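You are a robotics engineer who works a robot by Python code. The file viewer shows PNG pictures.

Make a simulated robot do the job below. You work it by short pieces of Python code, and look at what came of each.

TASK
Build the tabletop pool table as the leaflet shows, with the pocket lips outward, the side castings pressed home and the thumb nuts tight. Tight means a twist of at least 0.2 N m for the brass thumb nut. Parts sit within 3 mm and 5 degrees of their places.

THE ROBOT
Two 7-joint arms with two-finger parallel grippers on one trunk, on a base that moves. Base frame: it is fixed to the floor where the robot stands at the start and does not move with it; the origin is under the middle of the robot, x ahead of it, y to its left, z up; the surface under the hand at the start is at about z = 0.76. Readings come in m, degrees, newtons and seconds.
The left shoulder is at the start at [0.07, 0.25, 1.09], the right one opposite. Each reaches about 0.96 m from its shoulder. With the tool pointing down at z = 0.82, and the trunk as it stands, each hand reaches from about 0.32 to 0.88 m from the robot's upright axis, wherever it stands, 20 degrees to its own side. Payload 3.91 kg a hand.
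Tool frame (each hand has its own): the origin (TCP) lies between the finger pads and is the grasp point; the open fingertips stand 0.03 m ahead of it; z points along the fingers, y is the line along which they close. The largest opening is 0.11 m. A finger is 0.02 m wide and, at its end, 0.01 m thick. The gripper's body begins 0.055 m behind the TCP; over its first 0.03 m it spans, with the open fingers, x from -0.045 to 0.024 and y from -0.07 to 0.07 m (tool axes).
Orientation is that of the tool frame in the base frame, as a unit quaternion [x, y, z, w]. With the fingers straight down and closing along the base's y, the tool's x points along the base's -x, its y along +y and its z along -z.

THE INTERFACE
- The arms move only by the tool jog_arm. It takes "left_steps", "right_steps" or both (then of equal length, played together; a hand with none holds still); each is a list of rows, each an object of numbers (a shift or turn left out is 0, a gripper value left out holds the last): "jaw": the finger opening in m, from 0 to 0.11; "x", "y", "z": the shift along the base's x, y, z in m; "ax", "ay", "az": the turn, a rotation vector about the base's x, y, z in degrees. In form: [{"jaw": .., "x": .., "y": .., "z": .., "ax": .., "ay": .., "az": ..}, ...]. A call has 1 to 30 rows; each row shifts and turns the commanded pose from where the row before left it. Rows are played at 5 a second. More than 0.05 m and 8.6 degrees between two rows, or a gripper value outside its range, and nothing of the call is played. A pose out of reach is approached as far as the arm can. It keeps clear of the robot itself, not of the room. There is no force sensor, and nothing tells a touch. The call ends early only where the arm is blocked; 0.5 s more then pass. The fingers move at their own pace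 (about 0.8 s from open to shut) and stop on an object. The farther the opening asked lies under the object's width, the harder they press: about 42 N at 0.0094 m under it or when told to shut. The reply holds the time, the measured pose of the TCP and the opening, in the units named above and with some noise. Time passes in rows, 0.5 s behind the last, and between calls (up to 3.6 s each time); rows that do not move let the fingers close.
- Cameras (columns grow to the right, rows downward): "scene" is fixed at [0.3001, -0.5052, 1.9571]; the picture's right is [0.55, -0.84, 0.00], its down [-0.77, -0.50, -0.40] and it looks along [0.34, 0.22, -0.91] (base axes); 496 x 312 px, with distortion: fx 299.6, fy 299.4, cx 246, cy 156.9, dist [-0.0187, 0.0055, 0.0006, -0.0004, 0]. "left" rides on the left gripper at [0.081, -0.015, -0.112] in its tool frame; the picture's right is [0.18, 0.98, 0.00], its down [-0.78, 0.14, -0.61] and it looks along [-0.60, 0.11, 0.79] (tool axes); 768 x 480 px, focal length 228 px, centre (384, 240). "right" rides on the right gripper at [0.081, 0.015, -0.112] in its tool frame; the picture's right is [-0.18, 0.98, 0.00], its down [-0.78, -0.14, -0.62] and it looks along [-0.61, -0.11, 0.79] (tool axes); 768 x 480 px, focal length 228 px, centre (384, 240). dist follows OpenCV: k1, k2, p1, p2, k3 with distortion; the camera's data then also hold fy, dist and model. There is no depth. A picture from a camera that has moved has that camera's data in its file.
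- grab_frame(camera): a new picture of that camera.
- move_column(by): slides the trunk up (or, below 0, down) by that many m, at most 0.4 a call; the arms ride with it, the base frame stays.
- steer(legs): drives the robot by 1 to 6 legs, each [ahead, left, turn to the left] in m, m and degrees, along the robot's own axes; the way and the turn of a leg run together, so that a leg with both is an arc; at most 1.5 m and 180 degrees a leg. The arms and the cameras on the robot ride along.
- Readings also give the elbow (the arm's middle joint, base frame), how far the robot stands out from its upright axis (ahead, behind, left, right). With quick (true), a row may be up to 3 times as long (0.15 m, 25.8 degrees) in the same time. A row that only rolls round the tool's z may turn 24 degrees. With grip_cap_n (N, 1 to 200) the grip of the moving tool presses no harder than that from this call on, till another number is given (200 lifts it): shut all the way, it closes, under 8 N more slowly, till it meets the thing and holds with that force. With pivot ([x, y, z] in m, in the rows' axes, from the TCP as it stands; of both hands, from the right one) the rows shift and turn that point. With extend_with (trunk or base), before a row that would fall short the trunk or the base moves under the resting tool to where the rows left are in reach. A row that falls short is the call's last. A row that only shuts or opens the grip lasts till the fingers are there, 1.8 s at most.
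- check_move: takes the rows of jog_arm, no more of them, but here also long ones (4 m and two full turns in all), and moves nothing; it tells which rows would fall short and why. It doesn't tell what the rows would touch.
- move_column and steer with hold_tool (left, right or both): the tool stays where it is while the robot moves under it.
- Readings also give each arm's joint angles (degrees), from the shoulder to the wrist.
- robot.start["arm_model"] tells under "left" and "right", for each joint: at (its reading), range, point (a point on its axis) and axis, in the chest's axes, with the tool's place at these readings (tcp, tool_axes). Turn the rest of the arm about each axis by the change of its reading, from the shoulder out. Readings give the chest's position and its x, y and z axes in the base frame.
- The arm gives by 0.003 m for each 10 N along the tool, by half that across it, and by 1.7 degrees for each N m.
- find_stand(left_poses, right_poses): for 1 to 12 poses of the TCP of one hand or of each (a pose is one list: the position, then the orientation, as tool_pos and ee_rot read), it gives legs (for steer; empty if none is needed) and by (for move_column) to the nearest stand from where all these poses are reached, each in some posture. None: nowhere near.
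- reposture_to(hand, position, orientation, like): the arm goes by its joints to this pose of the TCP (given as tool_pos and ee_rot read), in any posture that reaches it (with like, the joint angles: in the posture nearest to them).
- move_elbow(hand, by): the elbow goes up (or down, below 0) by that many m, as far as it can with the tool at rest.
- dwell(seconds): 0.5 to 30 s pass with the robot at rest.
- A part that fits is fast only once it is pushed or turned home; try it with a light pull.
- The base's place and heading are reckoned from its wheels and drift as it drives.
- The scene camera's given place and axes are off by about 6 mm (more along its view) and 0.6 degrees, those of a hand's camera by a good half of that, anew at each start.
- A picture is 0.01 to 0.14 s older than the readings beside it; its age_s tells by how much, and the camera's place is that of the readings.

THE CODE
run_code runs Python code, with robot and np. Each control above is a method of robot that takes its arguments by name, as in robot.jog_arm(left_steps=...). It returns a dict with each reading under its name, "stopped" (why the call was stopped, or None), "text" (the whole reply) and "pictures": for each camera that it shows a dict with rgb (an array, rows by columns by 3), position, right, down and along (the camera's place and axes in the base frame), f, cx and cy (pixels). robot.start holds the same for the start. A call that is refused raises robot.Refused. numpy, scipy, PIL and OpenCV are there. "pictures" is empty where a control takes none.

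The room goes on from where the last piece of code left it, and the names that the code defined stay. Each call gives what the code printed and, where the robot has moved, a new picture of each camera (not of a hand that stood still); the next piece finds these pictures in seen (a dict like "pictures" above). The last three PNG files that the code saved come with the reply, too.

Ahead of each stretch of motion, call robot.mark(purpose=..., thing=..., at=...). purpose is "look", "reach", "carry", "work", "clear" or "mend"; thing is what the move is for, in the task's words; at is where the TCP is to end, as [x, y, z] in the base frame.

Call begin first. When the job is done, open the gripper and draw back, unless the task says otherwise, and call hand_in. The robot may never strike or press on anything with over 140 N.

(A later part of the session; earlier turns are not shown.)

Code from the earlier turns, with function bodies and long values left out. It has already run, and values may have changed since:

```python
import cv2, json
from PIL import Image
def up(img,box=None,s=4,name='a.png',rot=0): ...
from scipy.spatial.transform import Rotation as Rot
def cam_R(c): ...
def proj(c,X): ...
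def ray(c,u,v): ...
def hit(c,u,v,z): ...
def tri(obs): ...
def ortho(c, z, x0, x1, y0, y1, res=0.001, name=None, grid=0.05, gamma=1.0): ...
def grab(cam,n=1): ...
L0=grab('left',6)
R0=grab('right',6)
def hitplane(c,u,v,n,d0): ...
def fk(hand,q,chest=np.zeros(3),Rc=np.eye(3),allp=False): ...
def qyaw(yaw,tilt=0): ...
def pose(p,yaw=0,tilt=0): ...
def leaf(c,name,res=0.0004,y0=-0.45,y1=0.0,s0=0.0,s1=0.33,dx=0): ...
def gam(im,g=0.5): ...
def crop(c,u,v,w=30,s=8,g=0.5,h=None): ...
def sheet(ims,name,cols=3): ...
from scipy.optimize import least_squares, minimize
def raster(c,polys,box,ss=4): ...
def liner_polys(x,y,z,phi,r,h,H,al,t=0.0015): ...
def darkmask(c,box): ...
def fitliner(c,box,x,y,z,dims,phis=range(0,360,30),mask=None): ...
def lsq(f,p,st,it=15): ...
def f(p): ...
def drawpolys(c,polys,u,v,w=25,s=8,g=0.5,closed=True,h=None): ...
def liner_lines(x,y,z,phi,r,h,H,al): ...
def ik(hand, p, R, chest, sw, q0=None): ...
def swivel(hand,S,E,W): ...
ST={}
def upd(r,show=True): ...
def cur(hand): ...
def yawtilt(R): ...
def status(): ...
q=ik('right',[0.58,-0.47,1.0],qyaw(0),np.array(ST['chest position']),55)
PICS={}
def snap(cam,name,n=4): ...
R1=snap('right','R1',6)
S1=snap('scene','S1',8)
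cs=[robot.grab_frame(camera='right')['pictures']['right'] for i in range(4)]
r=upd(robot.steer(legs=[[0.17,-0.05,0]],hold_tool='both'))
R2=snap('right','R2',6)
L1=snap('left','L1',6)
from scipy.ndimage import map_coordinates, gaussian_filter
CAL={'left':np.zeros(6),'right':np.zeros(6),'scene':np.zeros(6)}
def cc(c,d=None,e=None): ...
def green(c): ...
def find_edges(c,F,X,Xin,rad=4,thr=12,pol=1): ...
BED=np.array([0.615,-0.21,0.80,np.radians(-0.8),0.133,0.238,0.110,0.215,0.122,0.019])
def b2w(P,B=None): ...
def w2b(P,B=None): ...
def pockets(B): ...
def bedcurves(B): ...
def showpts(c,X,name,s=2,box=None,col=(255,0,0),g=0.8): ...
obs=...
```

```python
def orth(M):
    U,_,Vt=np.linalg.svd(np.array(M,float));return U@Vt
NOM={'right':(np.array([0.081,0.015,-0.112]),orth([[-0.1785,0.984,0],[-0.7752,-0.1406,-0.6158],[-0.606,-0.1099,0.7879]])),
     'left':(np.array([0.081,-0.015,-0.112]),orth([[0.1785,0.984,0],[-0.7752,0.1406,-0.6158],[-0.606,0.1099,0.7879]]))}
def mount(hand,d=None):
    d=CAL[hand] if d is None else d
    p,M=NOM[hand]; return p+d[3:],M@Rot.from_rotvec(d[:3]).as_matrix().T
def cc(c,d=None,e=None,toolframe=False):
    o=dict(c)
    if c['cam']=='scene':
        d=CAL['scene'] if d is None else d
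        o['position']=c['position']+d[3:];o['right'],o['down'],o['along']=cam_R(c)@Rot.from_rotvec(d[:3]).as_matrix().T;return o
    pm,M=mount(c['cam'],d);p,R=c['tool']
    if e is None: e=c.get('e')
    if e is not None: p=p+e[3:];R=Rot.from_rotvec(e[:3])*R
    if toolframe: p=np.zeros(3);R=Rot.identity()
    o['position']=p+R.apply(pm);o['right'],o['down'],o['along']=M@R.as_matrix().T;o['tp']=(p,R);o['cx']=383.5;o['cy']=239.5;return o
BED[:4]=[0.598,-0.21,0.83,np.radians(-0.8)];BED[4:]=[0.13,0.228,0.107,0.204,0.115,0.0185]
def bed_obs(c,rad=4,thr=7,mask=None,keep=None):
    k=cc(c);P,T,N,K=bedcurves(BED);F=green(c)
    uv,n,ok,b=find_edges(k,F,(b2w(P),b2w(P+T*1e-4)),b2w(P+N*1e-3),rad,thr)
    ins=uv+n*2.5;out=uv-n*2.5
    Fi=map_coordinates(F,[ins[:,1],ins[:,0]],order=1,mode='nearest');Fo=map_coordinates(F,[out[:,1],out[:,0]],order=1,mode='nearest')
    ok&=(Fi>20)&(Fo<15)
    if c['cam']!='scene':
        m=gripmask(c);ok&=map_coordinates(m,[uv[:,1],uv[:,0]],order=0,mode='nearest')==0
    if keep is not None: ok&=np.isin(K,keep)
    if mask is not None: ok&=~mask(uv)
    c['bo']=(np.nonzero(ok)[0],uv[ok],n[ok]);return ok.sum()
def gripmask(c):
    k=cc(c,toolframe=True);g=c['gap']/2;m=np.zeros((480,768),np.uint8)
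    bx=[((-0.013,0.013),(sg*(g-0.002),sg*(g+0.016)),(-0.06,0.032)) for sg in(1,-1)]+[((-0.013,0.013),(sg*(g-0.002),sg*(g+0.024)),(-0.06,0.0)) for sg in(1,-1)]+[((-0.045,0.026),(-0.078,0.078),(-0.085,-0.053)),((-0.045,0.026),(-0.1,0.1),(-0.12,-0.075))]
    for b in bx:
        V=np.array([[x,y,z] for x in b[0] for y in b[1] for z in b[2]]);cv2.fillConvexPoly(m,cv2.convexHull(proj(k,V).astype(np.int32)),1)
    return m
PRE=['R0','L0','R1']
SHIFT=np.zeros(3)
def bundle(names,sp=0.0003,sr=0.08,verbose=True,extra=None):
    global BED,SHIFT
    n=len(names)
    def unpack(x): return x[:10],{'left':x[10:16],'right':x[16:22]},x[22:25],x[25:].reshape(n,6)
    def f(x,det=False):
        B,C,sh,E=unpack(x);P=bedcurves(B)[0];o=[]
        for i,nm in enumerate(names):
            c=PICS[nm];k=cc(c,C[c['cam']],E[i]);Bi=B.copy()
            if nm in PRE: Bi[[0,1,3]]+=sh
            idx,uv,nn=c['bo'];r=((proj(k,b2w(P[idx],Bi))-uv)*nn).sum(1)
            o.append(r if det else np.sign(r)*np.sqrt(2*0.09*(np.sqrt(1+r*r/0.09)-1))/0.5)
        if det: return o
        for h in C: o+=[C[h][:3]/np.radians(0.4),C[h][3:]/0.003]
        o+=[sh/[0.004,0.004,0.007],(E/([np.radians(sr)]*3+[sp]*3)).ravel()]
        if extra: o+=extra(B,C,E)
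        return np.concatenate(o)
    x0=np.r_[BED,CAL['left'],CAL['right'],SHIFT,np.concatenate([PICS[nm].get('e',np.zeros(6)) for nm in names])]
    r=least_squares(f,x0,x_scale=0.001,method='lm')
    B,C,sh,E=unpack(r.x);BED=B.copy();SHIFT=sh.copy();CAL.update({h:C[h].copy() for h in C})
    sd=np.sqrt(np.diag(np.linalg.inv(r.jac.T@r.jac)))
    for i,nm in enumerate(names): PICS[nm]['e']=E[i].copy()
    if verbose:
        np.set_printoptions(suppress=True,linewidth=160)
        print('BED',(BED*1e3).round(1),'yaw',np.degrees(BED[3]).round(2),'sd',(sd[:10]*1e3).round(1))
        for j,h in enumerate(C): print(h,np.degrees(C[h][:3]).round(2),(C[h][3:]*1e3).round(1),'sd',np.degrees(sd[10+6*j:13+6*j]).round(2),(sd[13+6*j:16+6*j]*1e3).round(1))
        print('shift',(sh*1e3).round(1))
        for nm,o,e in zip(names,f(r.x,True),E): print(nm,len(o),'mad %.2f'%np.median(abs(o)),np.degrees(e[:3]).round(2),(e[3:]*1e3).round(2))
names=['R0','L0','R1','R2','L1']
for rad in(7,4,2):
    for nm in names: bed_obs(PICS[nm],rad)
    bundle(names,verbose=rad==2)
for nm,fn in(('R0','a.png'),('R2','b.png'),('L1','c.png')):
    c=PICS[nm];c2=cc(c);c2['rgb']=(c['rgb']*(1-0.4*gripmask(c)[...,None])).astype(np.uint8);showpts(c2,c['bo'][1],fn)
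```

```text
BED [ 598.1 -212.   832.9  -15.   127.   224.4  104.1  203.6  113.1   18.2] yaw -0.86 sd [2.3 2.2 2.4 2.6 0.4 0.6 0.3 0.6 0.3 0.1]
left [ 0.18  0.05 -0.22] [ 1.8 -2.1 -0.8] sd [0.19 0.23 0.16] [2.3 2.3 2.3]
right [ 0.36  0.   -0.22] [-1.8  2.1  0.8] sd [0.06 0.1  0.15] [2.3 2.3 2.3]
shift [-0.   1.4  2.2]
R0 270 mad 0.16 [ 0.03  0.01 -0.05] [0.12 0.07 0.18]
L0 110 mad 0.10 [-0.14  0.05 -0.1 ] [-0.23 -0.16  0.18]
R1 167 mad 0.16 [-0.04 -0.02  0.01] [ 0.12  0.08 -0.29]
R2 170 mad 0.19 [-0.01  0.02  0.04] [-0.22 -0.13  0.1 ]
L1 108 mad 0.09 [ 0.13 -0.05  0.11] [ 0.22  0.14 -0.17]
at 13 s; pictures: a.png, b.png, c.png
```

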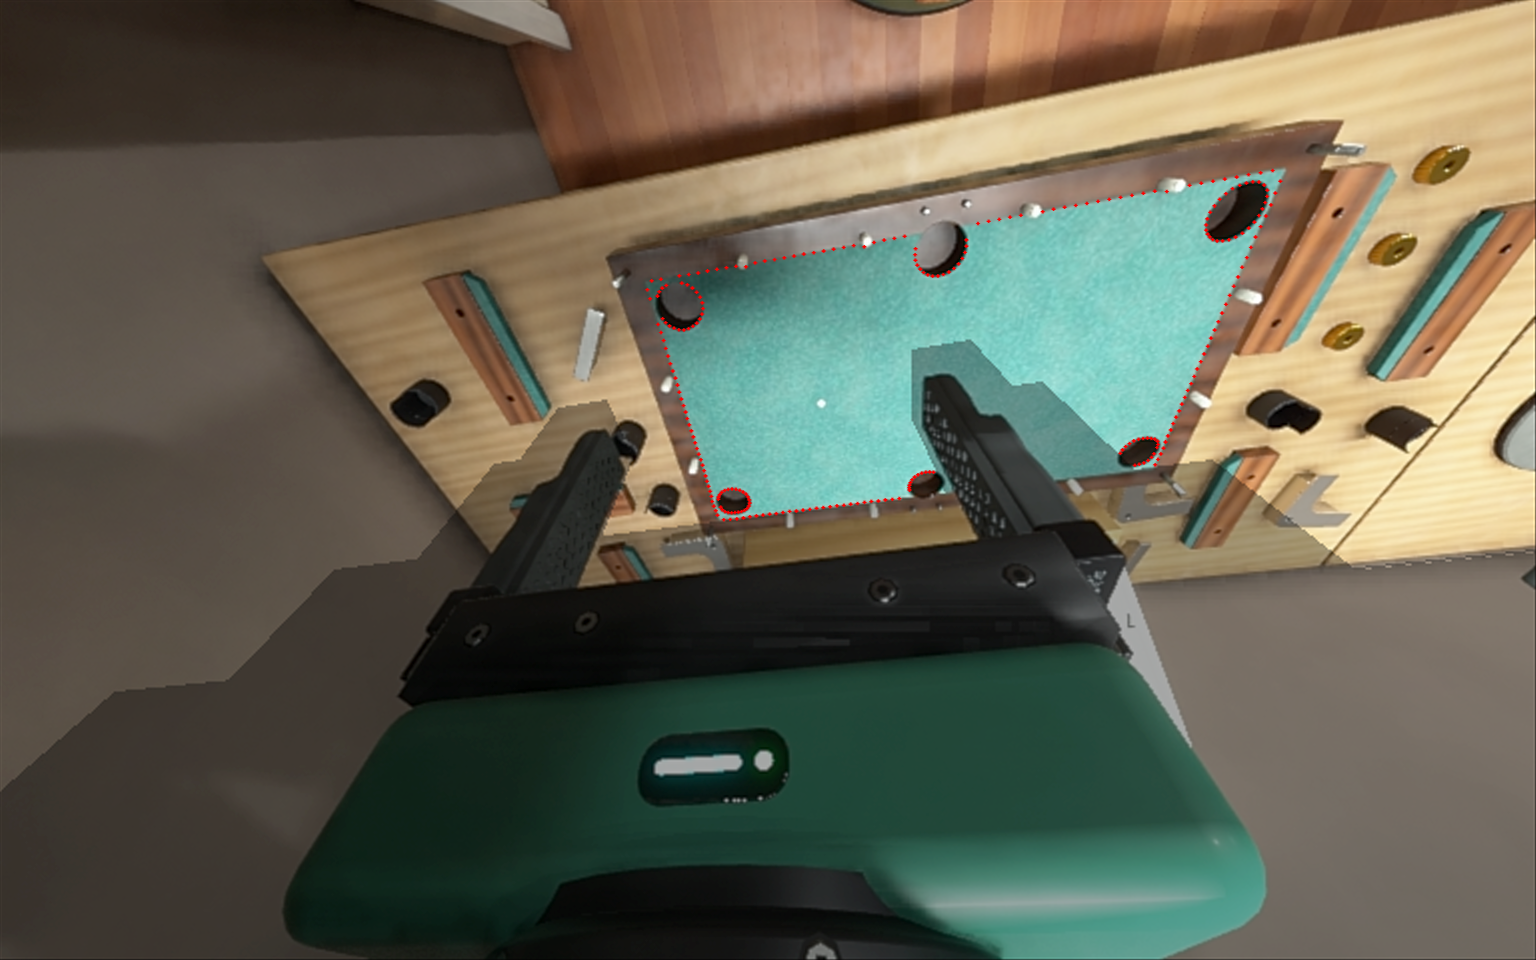

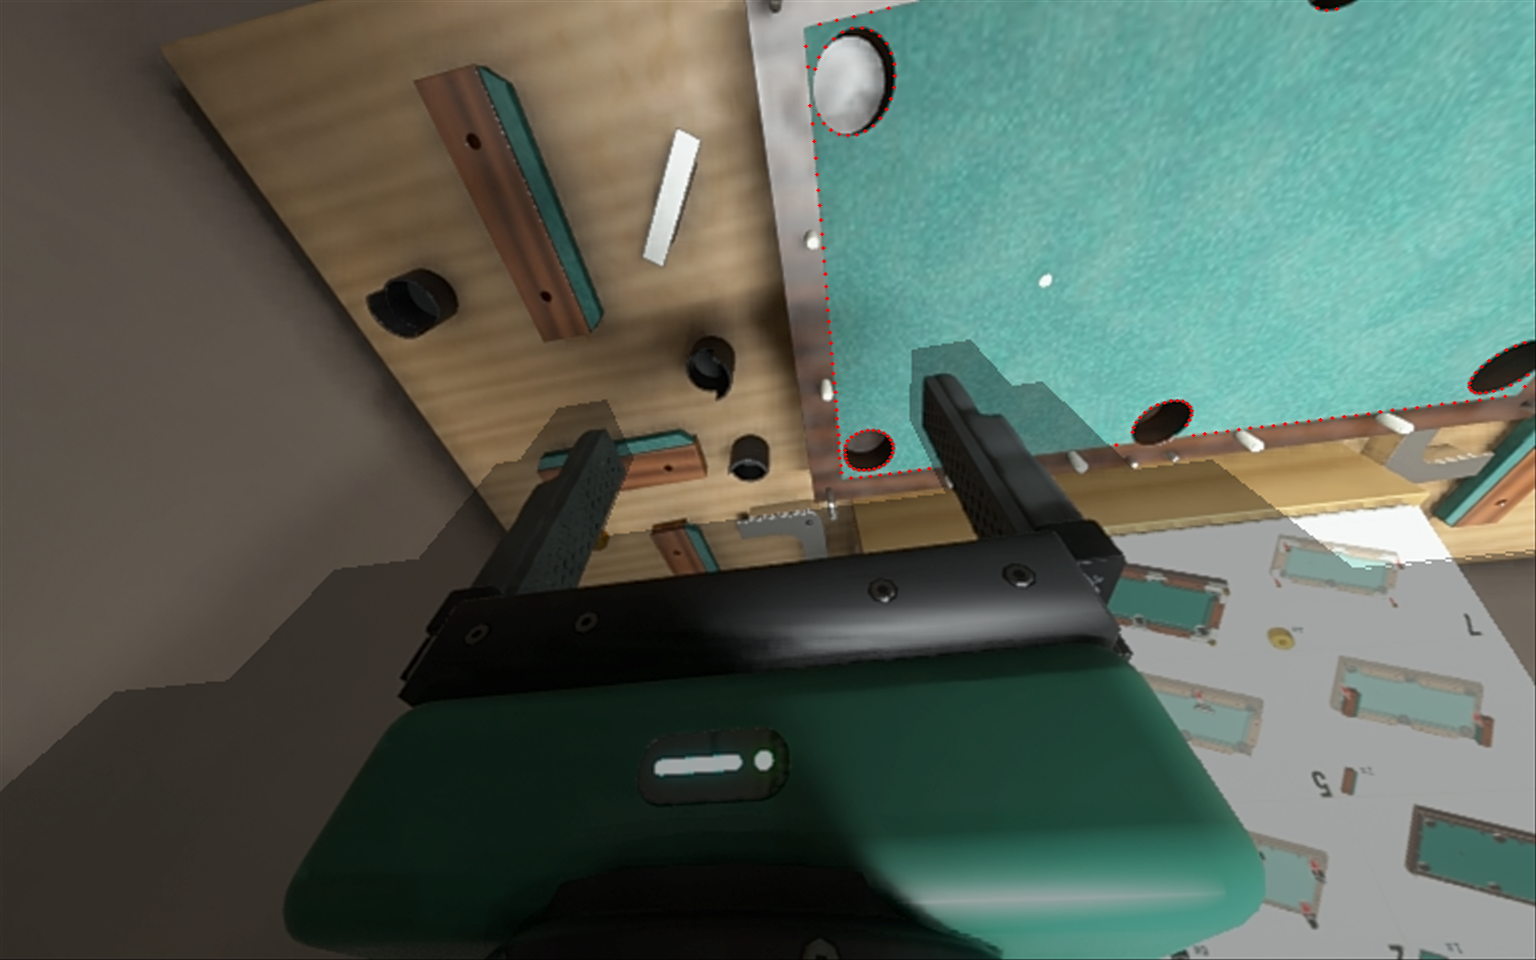

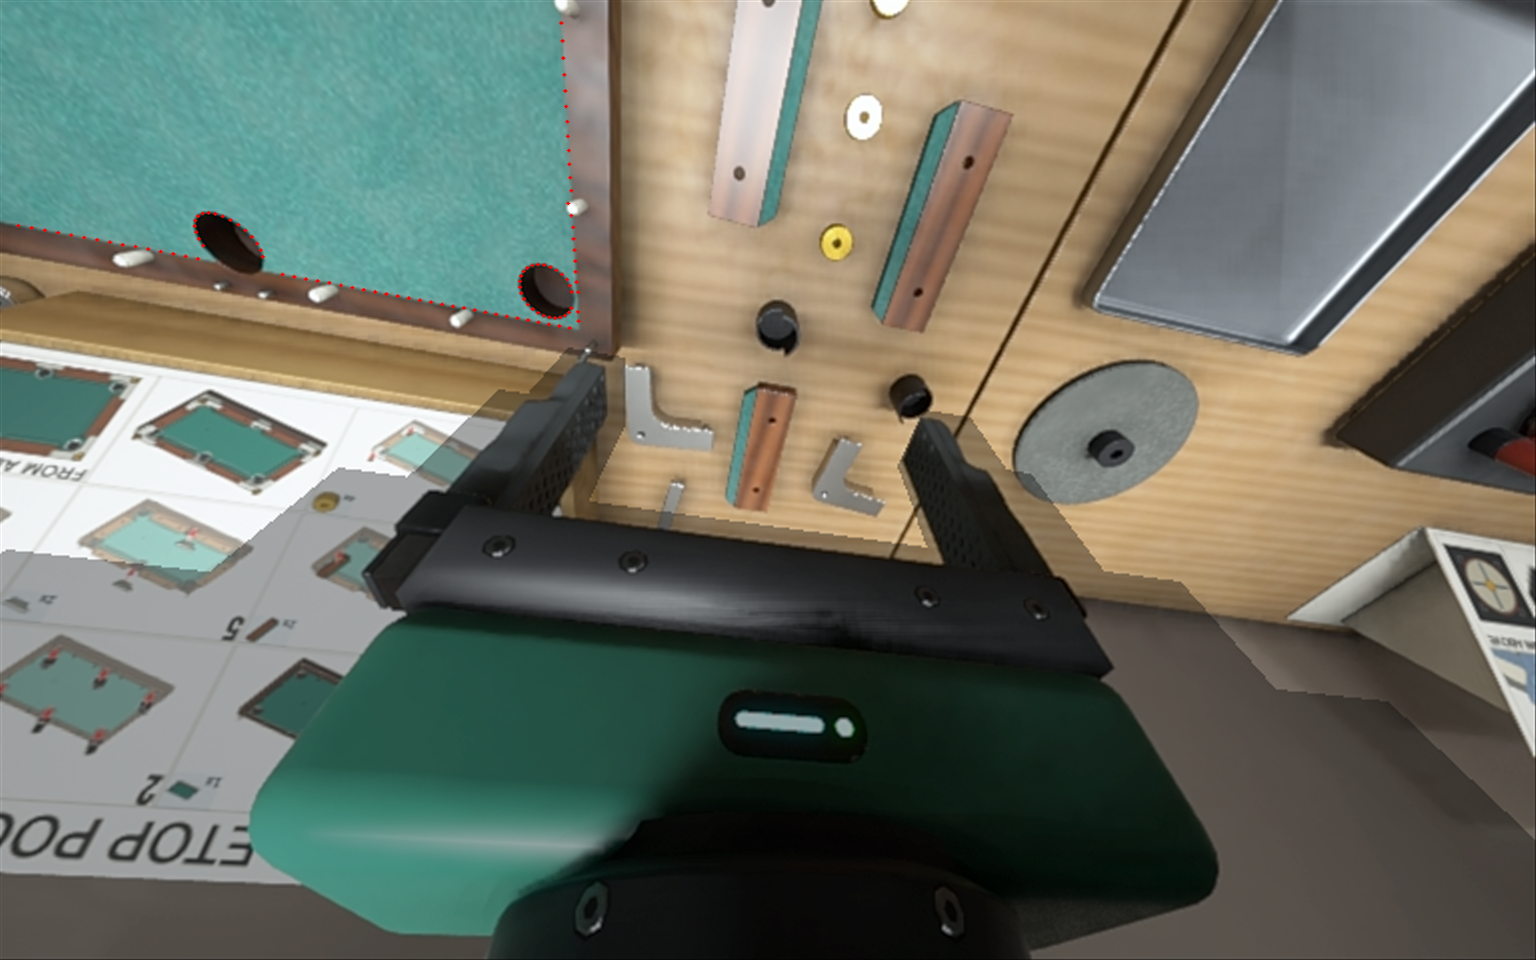

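```python
def fitliner2(cs,x,y,z,phi,dims=(0.0175,0.026,0.042,74),free='',w=None,show=None):
    V=[]
    for k in cs:
        uv=proj(k,np.concatenate(liner_polys(x,y,z,0,dims[0],dims[1],dims[2],180)))
        b=(int(uv[:,0].min()-6),int(uv[:,1].min()-6),int(uv[:,0].max()+7),int(uv[:,1].max()+7));V.append((k,b,darkmask(k,b)))
    full=np.array([x*1e3,y*1e3,phi/4,z*1e3,dims[0]*1e3,dims[1]*1e3,dims[2]*1e3,dims[3]/4]);ix=[0,1,2]+([3] if 'z' in free else [])+([4,5,6,7] if 'd' in free else [])
    def un(p):
        a=full.copy();a[ix]=p;return a[0]/1e3,a[1]/1e3,a[3]/1e3,a[2]*4,a[4]/1e3,a[5]/1e3,a[6]/1e3,a[7]*4
    def f(p):
        P=liner_polys(*un(p));return np.concatenate([(cv2.GaussianBlur(raster(k,P,b),(0,0),0.6)-D).ravel() for k,b,D in V])
    p,e=lsq(f,full[ix],0.3,30);a=un(p)
    ims=[drawpolys(k,liner_lines(*a),(b[0]+b[2])/2,(b[1]+b[3])/2,max(b[2]-b[0],b[3]-b[1])/2,400/max(b[2]-b[0],b[3]-b[1])) for k,b,D in V]
    return np.round(a,4),round(e,1),ims
ims=[]
a,e,i=fitliner2([cc(R0),cc(R1)],0.55,-0.718,0.76,-65,free='zd');print(a,e);ims+=i
a,e,i=fitliner2([cc(R0),cc(L0)],0.72,0.16,0.76,104,free='zd');print(a,e);ims+=i
for xy in((0.64,-0.525),(0.725,-0.512)):
    res=sorted([fitliner2([cc(R2)],*xy,0.76,ph) for ph in range(0,360,45)],key=lambda a:a[1])
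    for a,e,i in res[:3]: print(a,e)
    ims+=res[0][2]
sheet(ims,'a.png')
def boxlines(xr,yr,zr):
    V=lambda i,j,k:[xr[i],yr[j],zr[k]]
    return [np.array([V(0,0,k),V(1,0,k),V(1,1,k),V(0,1,k)]) for k in(0,1)]+[np.array([V(i,j,0),V(i,j,1)]) for i in(0,1) for j in(0,1)]
fl=sum([boxlines((-0.01,0.01),(sg*0.055,sg*0.065),(0,0.03)) for sg in(1,-1)],[])
sheet([drawpolys(cc(R2,toolframe=True),fl,290,240,45,6,0.5),drawpolys(cc(R2,toolframe=True),fl,480,220,45,6,0.5),drawpolys(cc(L1,toolframe=True),fl,285,210,45,6,0.5),drawpolys(cc(L1,toolframe=True),fl,475,235,45,6,0.5)],'b.png',2)
```

```text
[  0.5521  -0.7179   0.7628 -63.8934   0.018    0.025    0.0414  72.6867] 177.7
[  0.7167   0.1595   0.7665 103.0449   0.0177   0.0228   0.0405  69.576 ] 41.5
[  0.6273  -0.5254   0.76   326.2125   0.0175   0.026    0.042   74.    ] 236.1
[  0.6276  -0.5249   0.76   339.3285   0.0175   0.026    0.042   74.    ] 237.0
[ 0.6277 -0.5269  0.76   31.6058  0.0175  0.026   0.042  74.    ] 256.7
[  0.7306  -0.516    0.76   168.1919   0.0175   0.026    0.042   74.    ] 10.7
[  0.7304  -0.5159   0.76   171.6832   0.0175   0.026    0.042   74.    ] 10.8
[  0.7304  -0.5157   0.76   173.964    0.0175   0.026    0.042   74.    ] 10.8
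at 13 s; pictures: a.png, b.png
```

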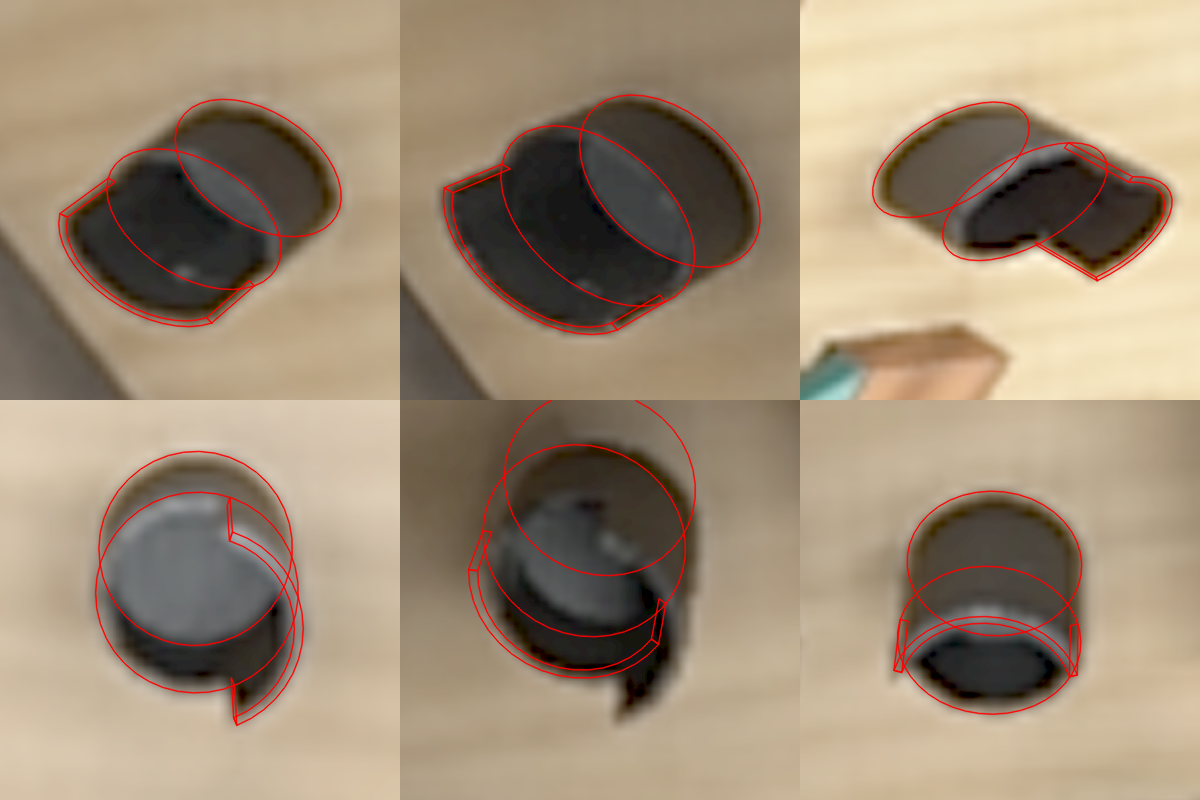

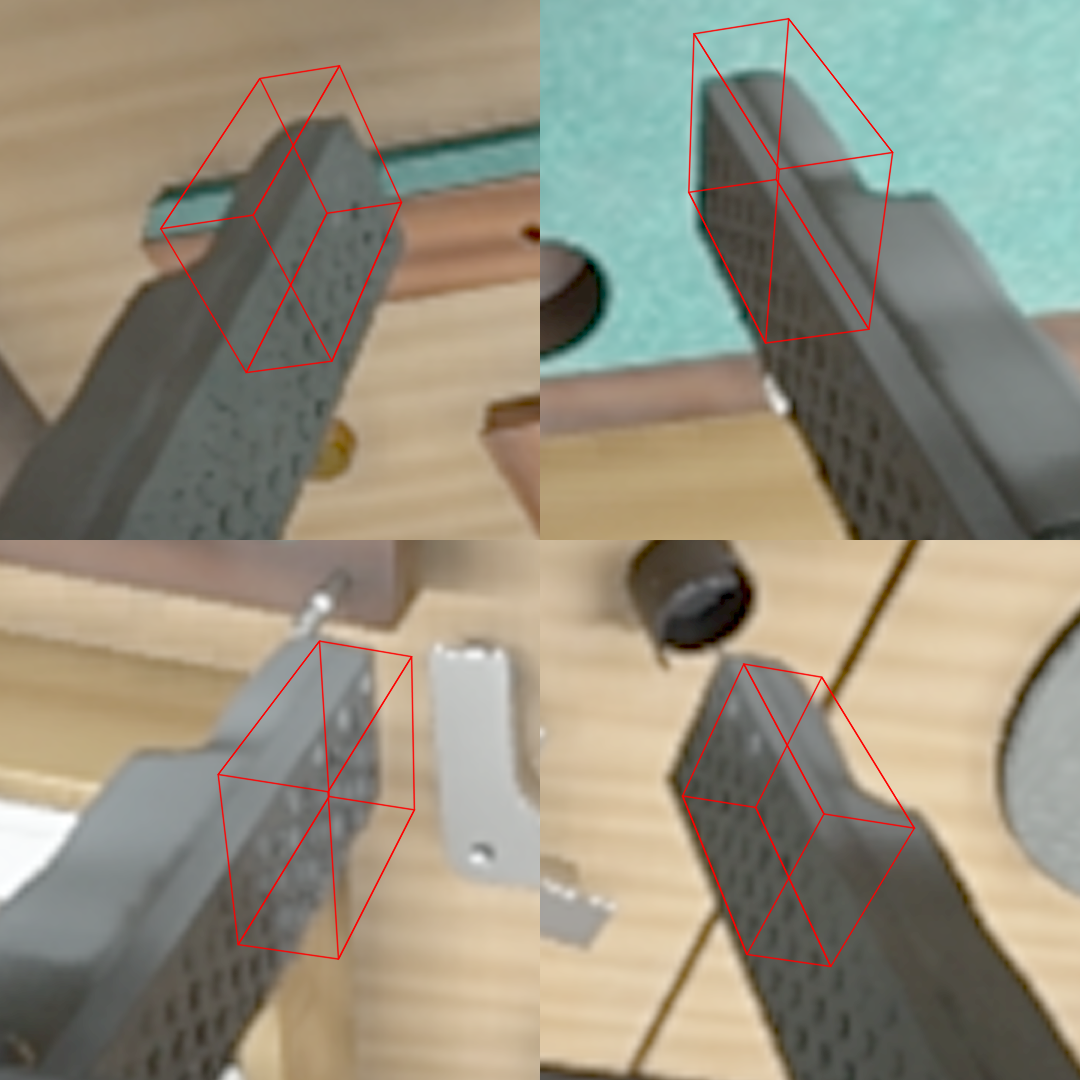

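```python
TIP={'right':[(302.5,214.7),(312.8,234.2),(462,188.3),(461,213)],'left':[(302.2,183.7),(303.3,207.5),(460.7,209.5),(451.3,230)]}
def tipres(C,w,zt):
    o=[]
    for h,c in(('right',R2),('left',L1)):
        k=cc(c,C[h],toolframe=True)
        o.append((proj(k,[[w,-0.055,zt],[-w,-0.055,zt],[w,0.055,zt],[-w,0.055,zt]])-TIP[h]).ravel())
    return o
def extra(B,C,E):
    # w solved linearly
    r0=np.concatenate(tipres(C,0.009,0.030));r1=np.concatenate(tipres(C,0.010,0.030))-r0
    a=-(r0@r1)/(r1@r1);extra.w=0.009+a*0.001;extra.r=r0+a*r1
    return [(r0+a*r1)/0.6]
bundle(names,extra=extra);print(extra.w,extra.r.round(1))
ims=[]
a,e,i=fitliner2([cc(R0),cc(R1)],0.55,-0.718,0.76,-65,free='zd');print(a,e);ims+=i
def pk(k,u,v,z): return hit(k,u,v,z).round(4)
print('railD hole',tri([(cc(R0),230.3,156.8),(cc(R1),235.5,68)]),'bench corner',tri([(cc(R0),132,129),(cc(R1),78,19.5)]))
sheet([crop(R2,355,183,22,9,0.45),crop(R2,375,229,22,9,0.45),crop(R2,206,151,28,7,0.45),crop(R2,428,41,32,6,0.7),crop(R2,413,195,15,13,1),crop(R2,697,211,15,13,1)],'a.png')
```

```text
BED [ 596.9 -210.6  827.6  -21.4  127.8  226.   104.8  205.1  113.8   18.4] yaw -1.23 sd [0.6 0.3 0.7 1.5 0.2 0.2 0.2 0.2 0.2 0.1]
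left [0.1  0.33 0.12] [-0.6  1.7  0.6] sd [0.11 0.2  0.09] [0.6 0.4 0.6]
right [ 0.32 -0.04  0.12] [1.8 2.4 4.2] sd [0.06 0.1  0.09] [0.4 0.3 0.5]
shift [-0.1  1.1  2.4]
R0 270 mad 0.18 [ 0.12 -0.01 -0.03] [0.19 0.42 0.32]
L0 110 mad 0.12 [-0.15  0.07 -0.11] [-0.32 -0.26  0.13]
R1 167 mad 0.16 [-0.09 -0.02  0.  ] [ 0.13 -0.17 -0.31]
R2 170 mad 0.18 [-0.05  0.02  0.02] [-0.17 -0.17  0.06]
L1 108 mad 0.10 [ 0.14 -0.05  0.1 ] [ 0.17  0.18 -0.2 ]
0.009180211751462141 [ 0.3 -0.6 -0.4  0.4 -0.2  0.3  0.1 -0.6  0.2  0.   0.1  0.3 -0.1 -0.   0.1  0.2]
[  0.5474  -0.7188   0.758  -66.873    0.0181   0.0263   0.0415  70.6576] 261.0
railD hole (array([ 0.47133783, -0.62610405,  0.77619729]), [array([-0.4, -0.1]), array([0.7, 0.3])]) bench corner (array([ 0.39836629, -0.78436217,  0.75841445]), [array([-0.7,  0. ]), array([1.2, 0.2])])
at 13 s; pictures: a.png
```

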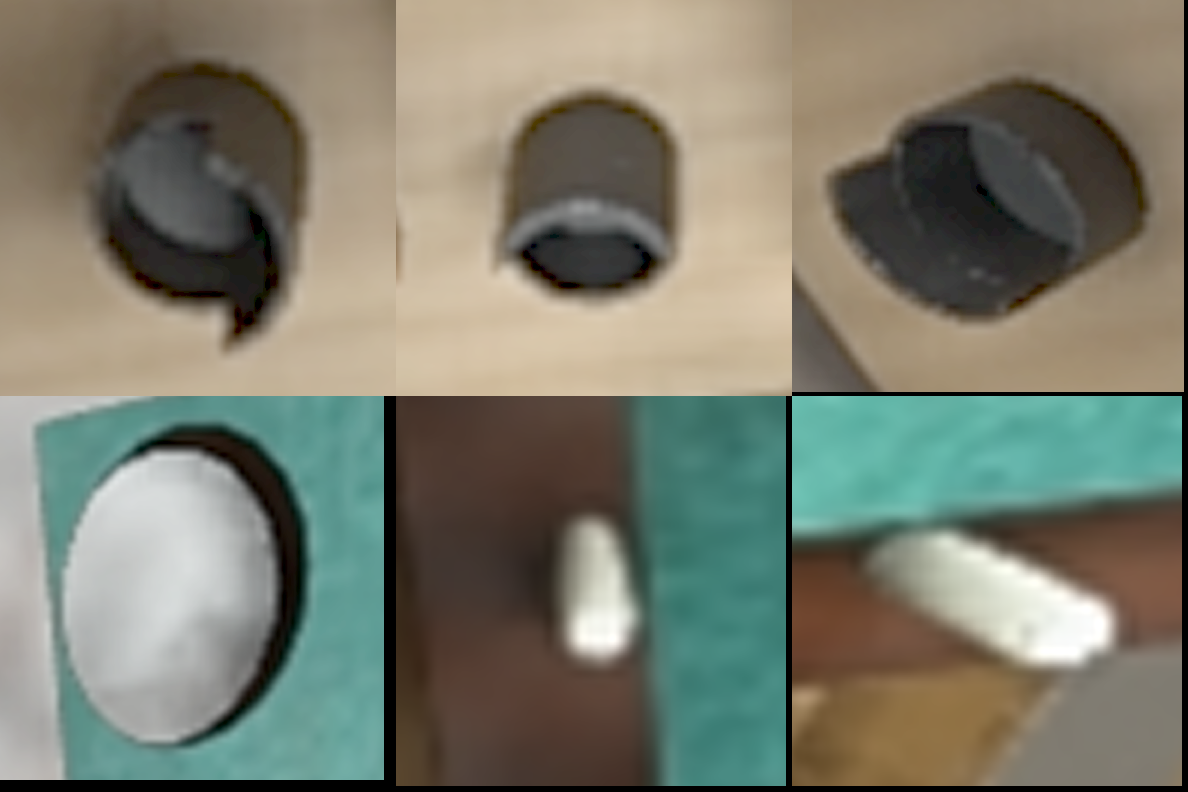

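```python
def Bof(c):
    B=BED.copy()
    if any(c is PICS[n] for n in PRE): B[[0,1,3]]+=SHIFT
    return B
def bedcam(c):
    """camera expressed in bed frame"""
    k=cc(c);B=Bof(c);Rz=Rot.from_euler('z',B[3]).as_matrix();o=dict(k);o['position']=w2b(k['position'],B);o['right'],o['down'],o['along']=cam_R(k)@Rz;return o
def circ(x,y,z,r,n=32):
    a=np.linspace(0,2*np.pi,n,endpoint=False);return np.stack([x+r*np.cos(a),y+r*np.sin(a),np.full(n,z)],-1)
k0=bedcam(R0);k2=bedcam(R2);l1=bedcam(L1);l0=bedcam(L0)
print('stud base',pk(k0,656,74.5,0),'frame corner',pk(k0,671.5,60.5,0),pk(k0,303.8,129.3,0),pk(l1,306,178,0))
print('stud tip',tri([(k0,681,75.3),(bedcam(S1|{'cam':'scene'}),160.7,170)]) if 0 else '', hitplane(k0,681,75.3,np.array([0,1.,0]),pk(k0,656,74.5,0)[1]))
print('dowel tips',tri([(k0,333.3,193.3),(k2,406,121)]),tri([(k0,346.8,235),(k2,413.5,197)]),tri([(k0,437.3,257.2),(k2,540.5,233.5),(l1,60,130.3)]),tri([(k0,628,149.3),(l1,281,2)]),tri([(k0,602.5,201),(l1,286,104)]))
print('pins',tri([(k0,457,255),(k2,567,231.8),(l1,109,143.5)]),tri([(k0,470.3,253.7),(k2,587.5,229.3),(l1,131,147.5)]))
sheet([crop(R0,665,75,25,8,0.7),crop(R0,472,108,25,8,0.7),crop(L1,122,143,25,8,0.7),crop(L1,292,172,25,8,0.7),crop(R2,415,255,25,8,0.7),crop(R2,577,230,25,8,0.7)],'a.png')
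im=ortho(cc(R0),BED[2],0.43,0.77,-0.48,0.06,0.0004,'b.png',grid=0.02)
```

```text
stud base [-0.1363  0.2378  0.    ] frame corner [-0.1492  0.2492  0.    ] [-0.1482 -0.2481  0.    ] [0.1446 0.2505 0.    ]
stud tip  [-0.1367322   0.2378      0.03206743]
dowel tips (array([-0.04407352, -0.23186653,  0.0114491 ]), [array([-0.1, -0.1]), array([0.1, 0.1])]) (array([ 0.04621816, -0.2316595 ,  0.01327904]), [array([-0.1, -0.2]), array([0.2, 0.3])]) (array([ 0.13154647, -0.0572504 ,  0.01675543]), [array([-0.2, -0. ]), array([0.3, 0.3]), array([ 0.3, -0.2])]) (array([-0.04454064,  0.23241365,  0.01605749]), [array([-0.1,  0.1]), array([ 0.1, -0.2])]) (array([0.04471862, 0.23168948, 0.01559347]), [array([-0.1,  0.2]), array([ 0.1, -0.2])])
pins (array([ 0.14190227, -0.01354558,  0.0072897 ]), [array([-0.1,  0.3]), array([ 0.1, -0. ]), array([ 0.3, -0.4])]) (array([0.14179771, 0.01412444, 0.00772034]), [array([-0.1,  0.2]), array([0.2, 0.2]), array([ 0.3, -0.4])])
at 13 s; pictures: a.png, b.png
```

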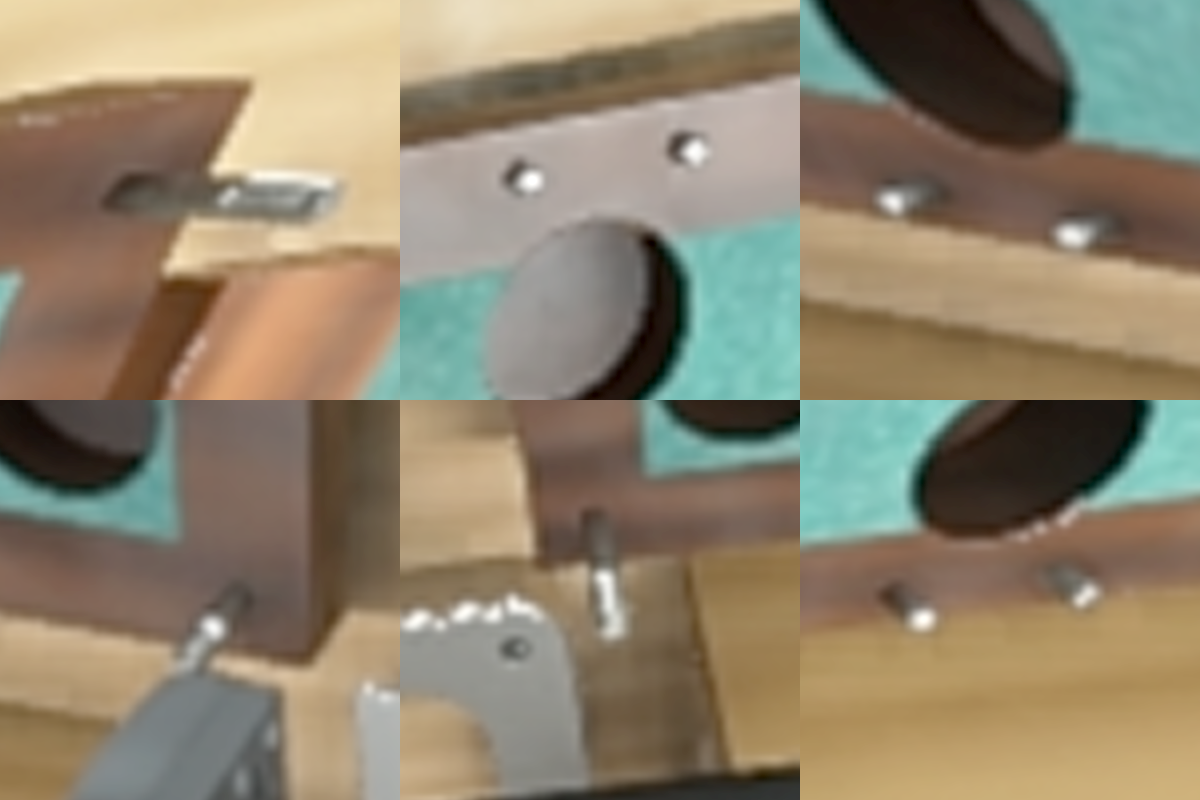

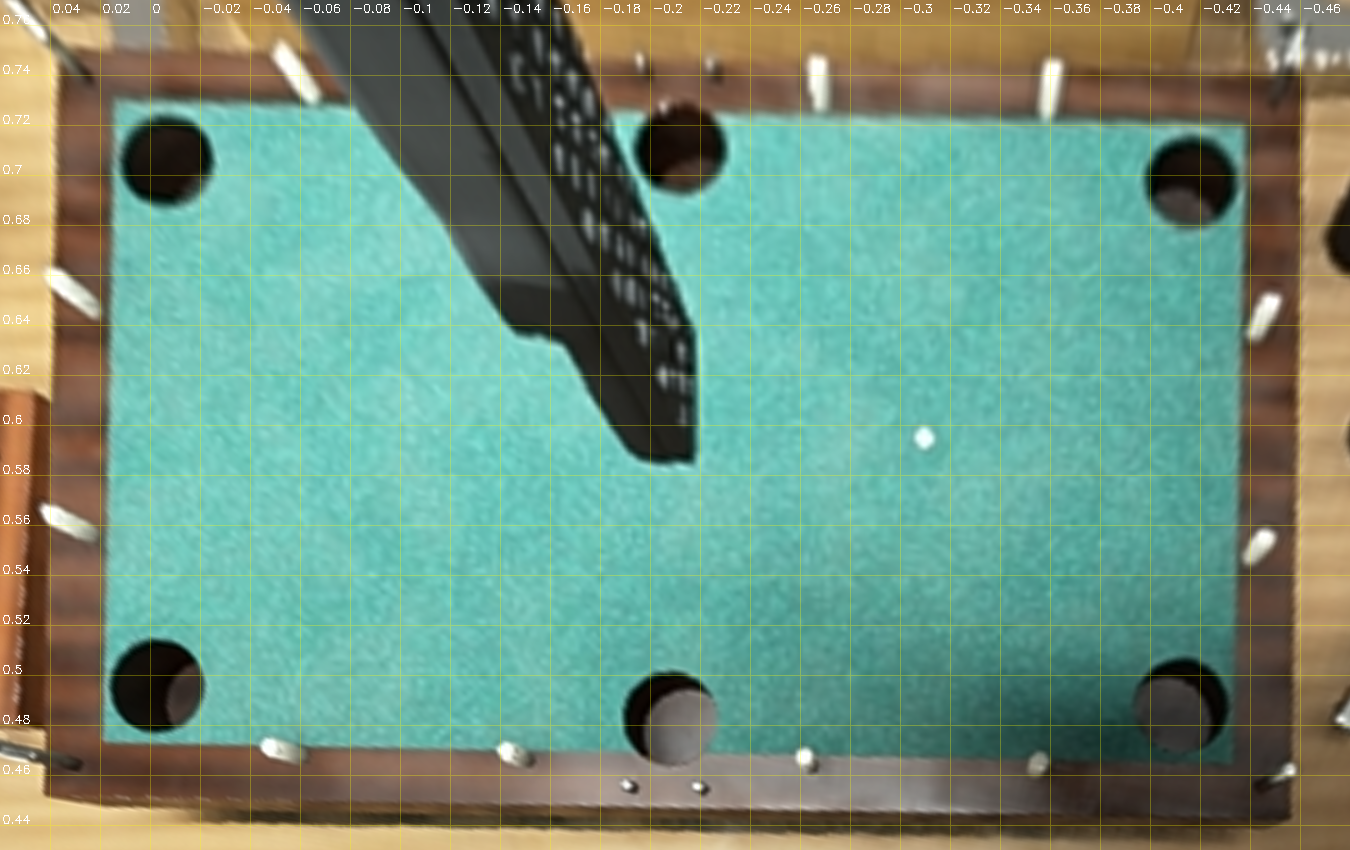

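```python
DOWN=Rot.from_quat([0,1,0,0])
def Rof(e): return Rot.from_euler('ZYX',[e[0],-e[1],e[2]],degrees=True)*DOWN
def E3(e): return np.array([e,0,0],float) if np.isscalar(e) else np.array(list(e)+[0]*(3-len(e)),float)
CMD={};YAW={'left':0,'right':0}
def sync(hand):
    p,R=cur(hand);e=yawtilt(R).astype(float);e[0]+=360*round((YAW[hand]-e[0])/360)
    CMD[hand]=np.r_[p,e,ST[hand+'_finger_gap']]
def plan(hand,wps,sm=1.6):
    """wps: dicts p,e,jaw,v (m/row),w (deg/row),n (min rows)"""
    K=[CMD[hand].copy()];T=[0]
    for w in wps:
        k=K[-1].copy()
        if 'p' in w: k[:3]=w['p']
        if 'd' in w: k[:3]+=w['d']
        if 'z' in w: k[2]=w['z']
        if 'e' in w: k[3:6]=E3(w['e'])
        if 'jaw' in w: k[6]=w['jaw']
        de=k[3:6]-K[-1][3:6]
        t=max(np.linalg.norm(k[:3]-K[-1][:3])/w.get('v',0.04),np.linalg.norm(de)/w.get('w',7.8),w.get('n',0),1e-3)
        K.append(k);T.append(T[-1]+t)
    K=np.array(K);T=np.array(T);n=int(np.ceil(T[-1]+sm-1e-6));tt=np.arange(n+1)*(T[-1]+sm)/n
    off=np.linspace(0,sm,21)
    S=np.stack([np.interp(tt[:,None]-off[None],T,K[:,j]).mean(1) for j in range(7)],1)
    rows=[];jw=any('jaw' in w for w in wps)
    for a,b in zip(S[:-1],S[1:]):
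        rv=(Rof(b[3:6])*Rof(a[3:6]).inv()).as_rotvec(degrees=True);d=b[:3]-a[:3]
        row=dict(x=float(d[0]),y=float(d[1]),z=float(d[2]),ax=float(rv[0]),ay=float(rv[1]),az=float(rv[2]))
        if jw: row['jaw']=float(np.clip(b[6],0,0.11))
        rows.append(row)
    return rows,S
def go(hand,wps,sm=1.6,check=True,show=True,**kw):
    rows,S=plan(hand,wps,sm)
    if check:
        t=robot.check_move(**{hand+'_steps':rows[:30]})['text']
        if 'every row is in reach' not in t: print('CHECK:',t);raise RuntimeError('not in reach')
    for i in range(0,len(rows),30):
        r=upd(robot.jog_arm(**{hand+'_steps':rows[i:i+30]},**kw),False)
        if r['stopped']:
            print(r['text']);sync(hand);raise RuntimeError('stopped')
    CMD[hand]=S[-1].copy();YAW[hand]=S[-1][3]
    if show: rep(hand)
    return r
def err(hand):
    p,R=cur(hand);return (p-CMD[hand][:3])*1e3,(R*Rof(CMD[hand][3:6]).inv()).as_rotvec(degrees=True)
def rep(hand):
    p,R=cur(hand);a,b=err(hand)
    print(hand,p,yawtilt(R),'gap',ST[hand+'_finger_gap'],'| meas-cmd mm',a.round(1),'deg',b.round(2),'| elb',ST[hand+'_elbow'],'q',ST[hand+'_joint angles'],'t',ST['time_s'])
def grip(hand,jaw,cap=None,n=1):
    kw={} if cap is None else {'grip_cap_n':cap}
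    r=upd(robot.jog_arm(**{hand+'_steps':[{'jaw':jaw}]*n},**kw),False);CMD[hand][6]=jaw;rep(hand);return r
ZB=0.758
robot.mark(purpose='reach',thing='pocket liner',at=[0.635,-0.525,0.805])
upd(robot.move_elbow(hand='right',by=-0.10))
sync('left');sync('right')
go('right',[dict(p=[0.635,-0.525,0.865],e=-80,jaw=0.06)])
R3=snap('right','R3')
```

```text
left [0.6683 0.1437 1.0549] [-0.34 -0.11 -0.  ] gap 0.1101 q [69.5, 45.2, -63.8, 118.7, 82.4, -106.6, 69.1] elb [0.5179, 0.4696, 1.1437]
right [ 0.577  -0.4714  1.0005] [-0.34 -0.11 -0.  ] gap 0.1099 q [8.0, 60.8, 0.3, 127.2, 70.9, -114.0, 35.1] elb [0.2833, -0.6521, 1.0487]
t 14.0 chest [0.1734, -0.05, 1.2366] base [0.1709, -0.0495, -0.2] out [0.548, 0.29, 0.601, 0.687]
right [ 0.6358 -0.5265  0.8634] [-80.34   0.05  -0.41] gap 0.0603 | meas-cmd mm [ 0.8 -1.5 -1.6] deg [-0.12  0.4  -0.34] | elb [0.2803, -0.6405, 1.0297] q [7.1, 58.6, -12.0, 107.1, 59.0, -95.9, 100.8] t 17.0
at 17 s; pictures: scene, right
```

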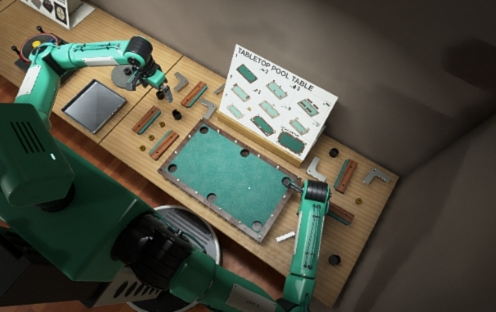

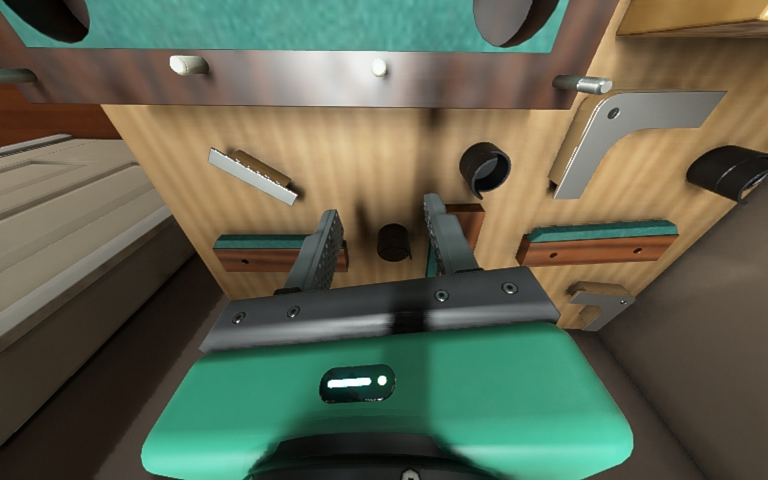

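```python
up(gam(R3['rgb'],0.6),(0,80,260,480),3,'a.png')
k3=cc(R3)
print(pk(k3,195,253,0),pk(k3,225,296,0),pk(k3,172,214,0),pk(k3,0,445,1.0))
sheet([crop(R3,394,243,28,8,0.45),crop(R3,486,168,32,7,0.45),crop(R3,728,174,45,5,0.45),crop(R3,253,177,50,4.5,0.7),crop(R3,600,305,40,5.6,0.7),crop(R3,190,66,28,8,1)],'b.png')
up(R3['rgb'],(530,60,768,220),5,'c.png')
```

```text
[-0.4702 -1.3018 -0.    ] [-0.471  -1.6938  0.    ] [-0.4482 -1.0389  0.    ] [ 0.8782 -0.259   1.    ]
at 17 s; pictures: a.png, b.png, c.png
```

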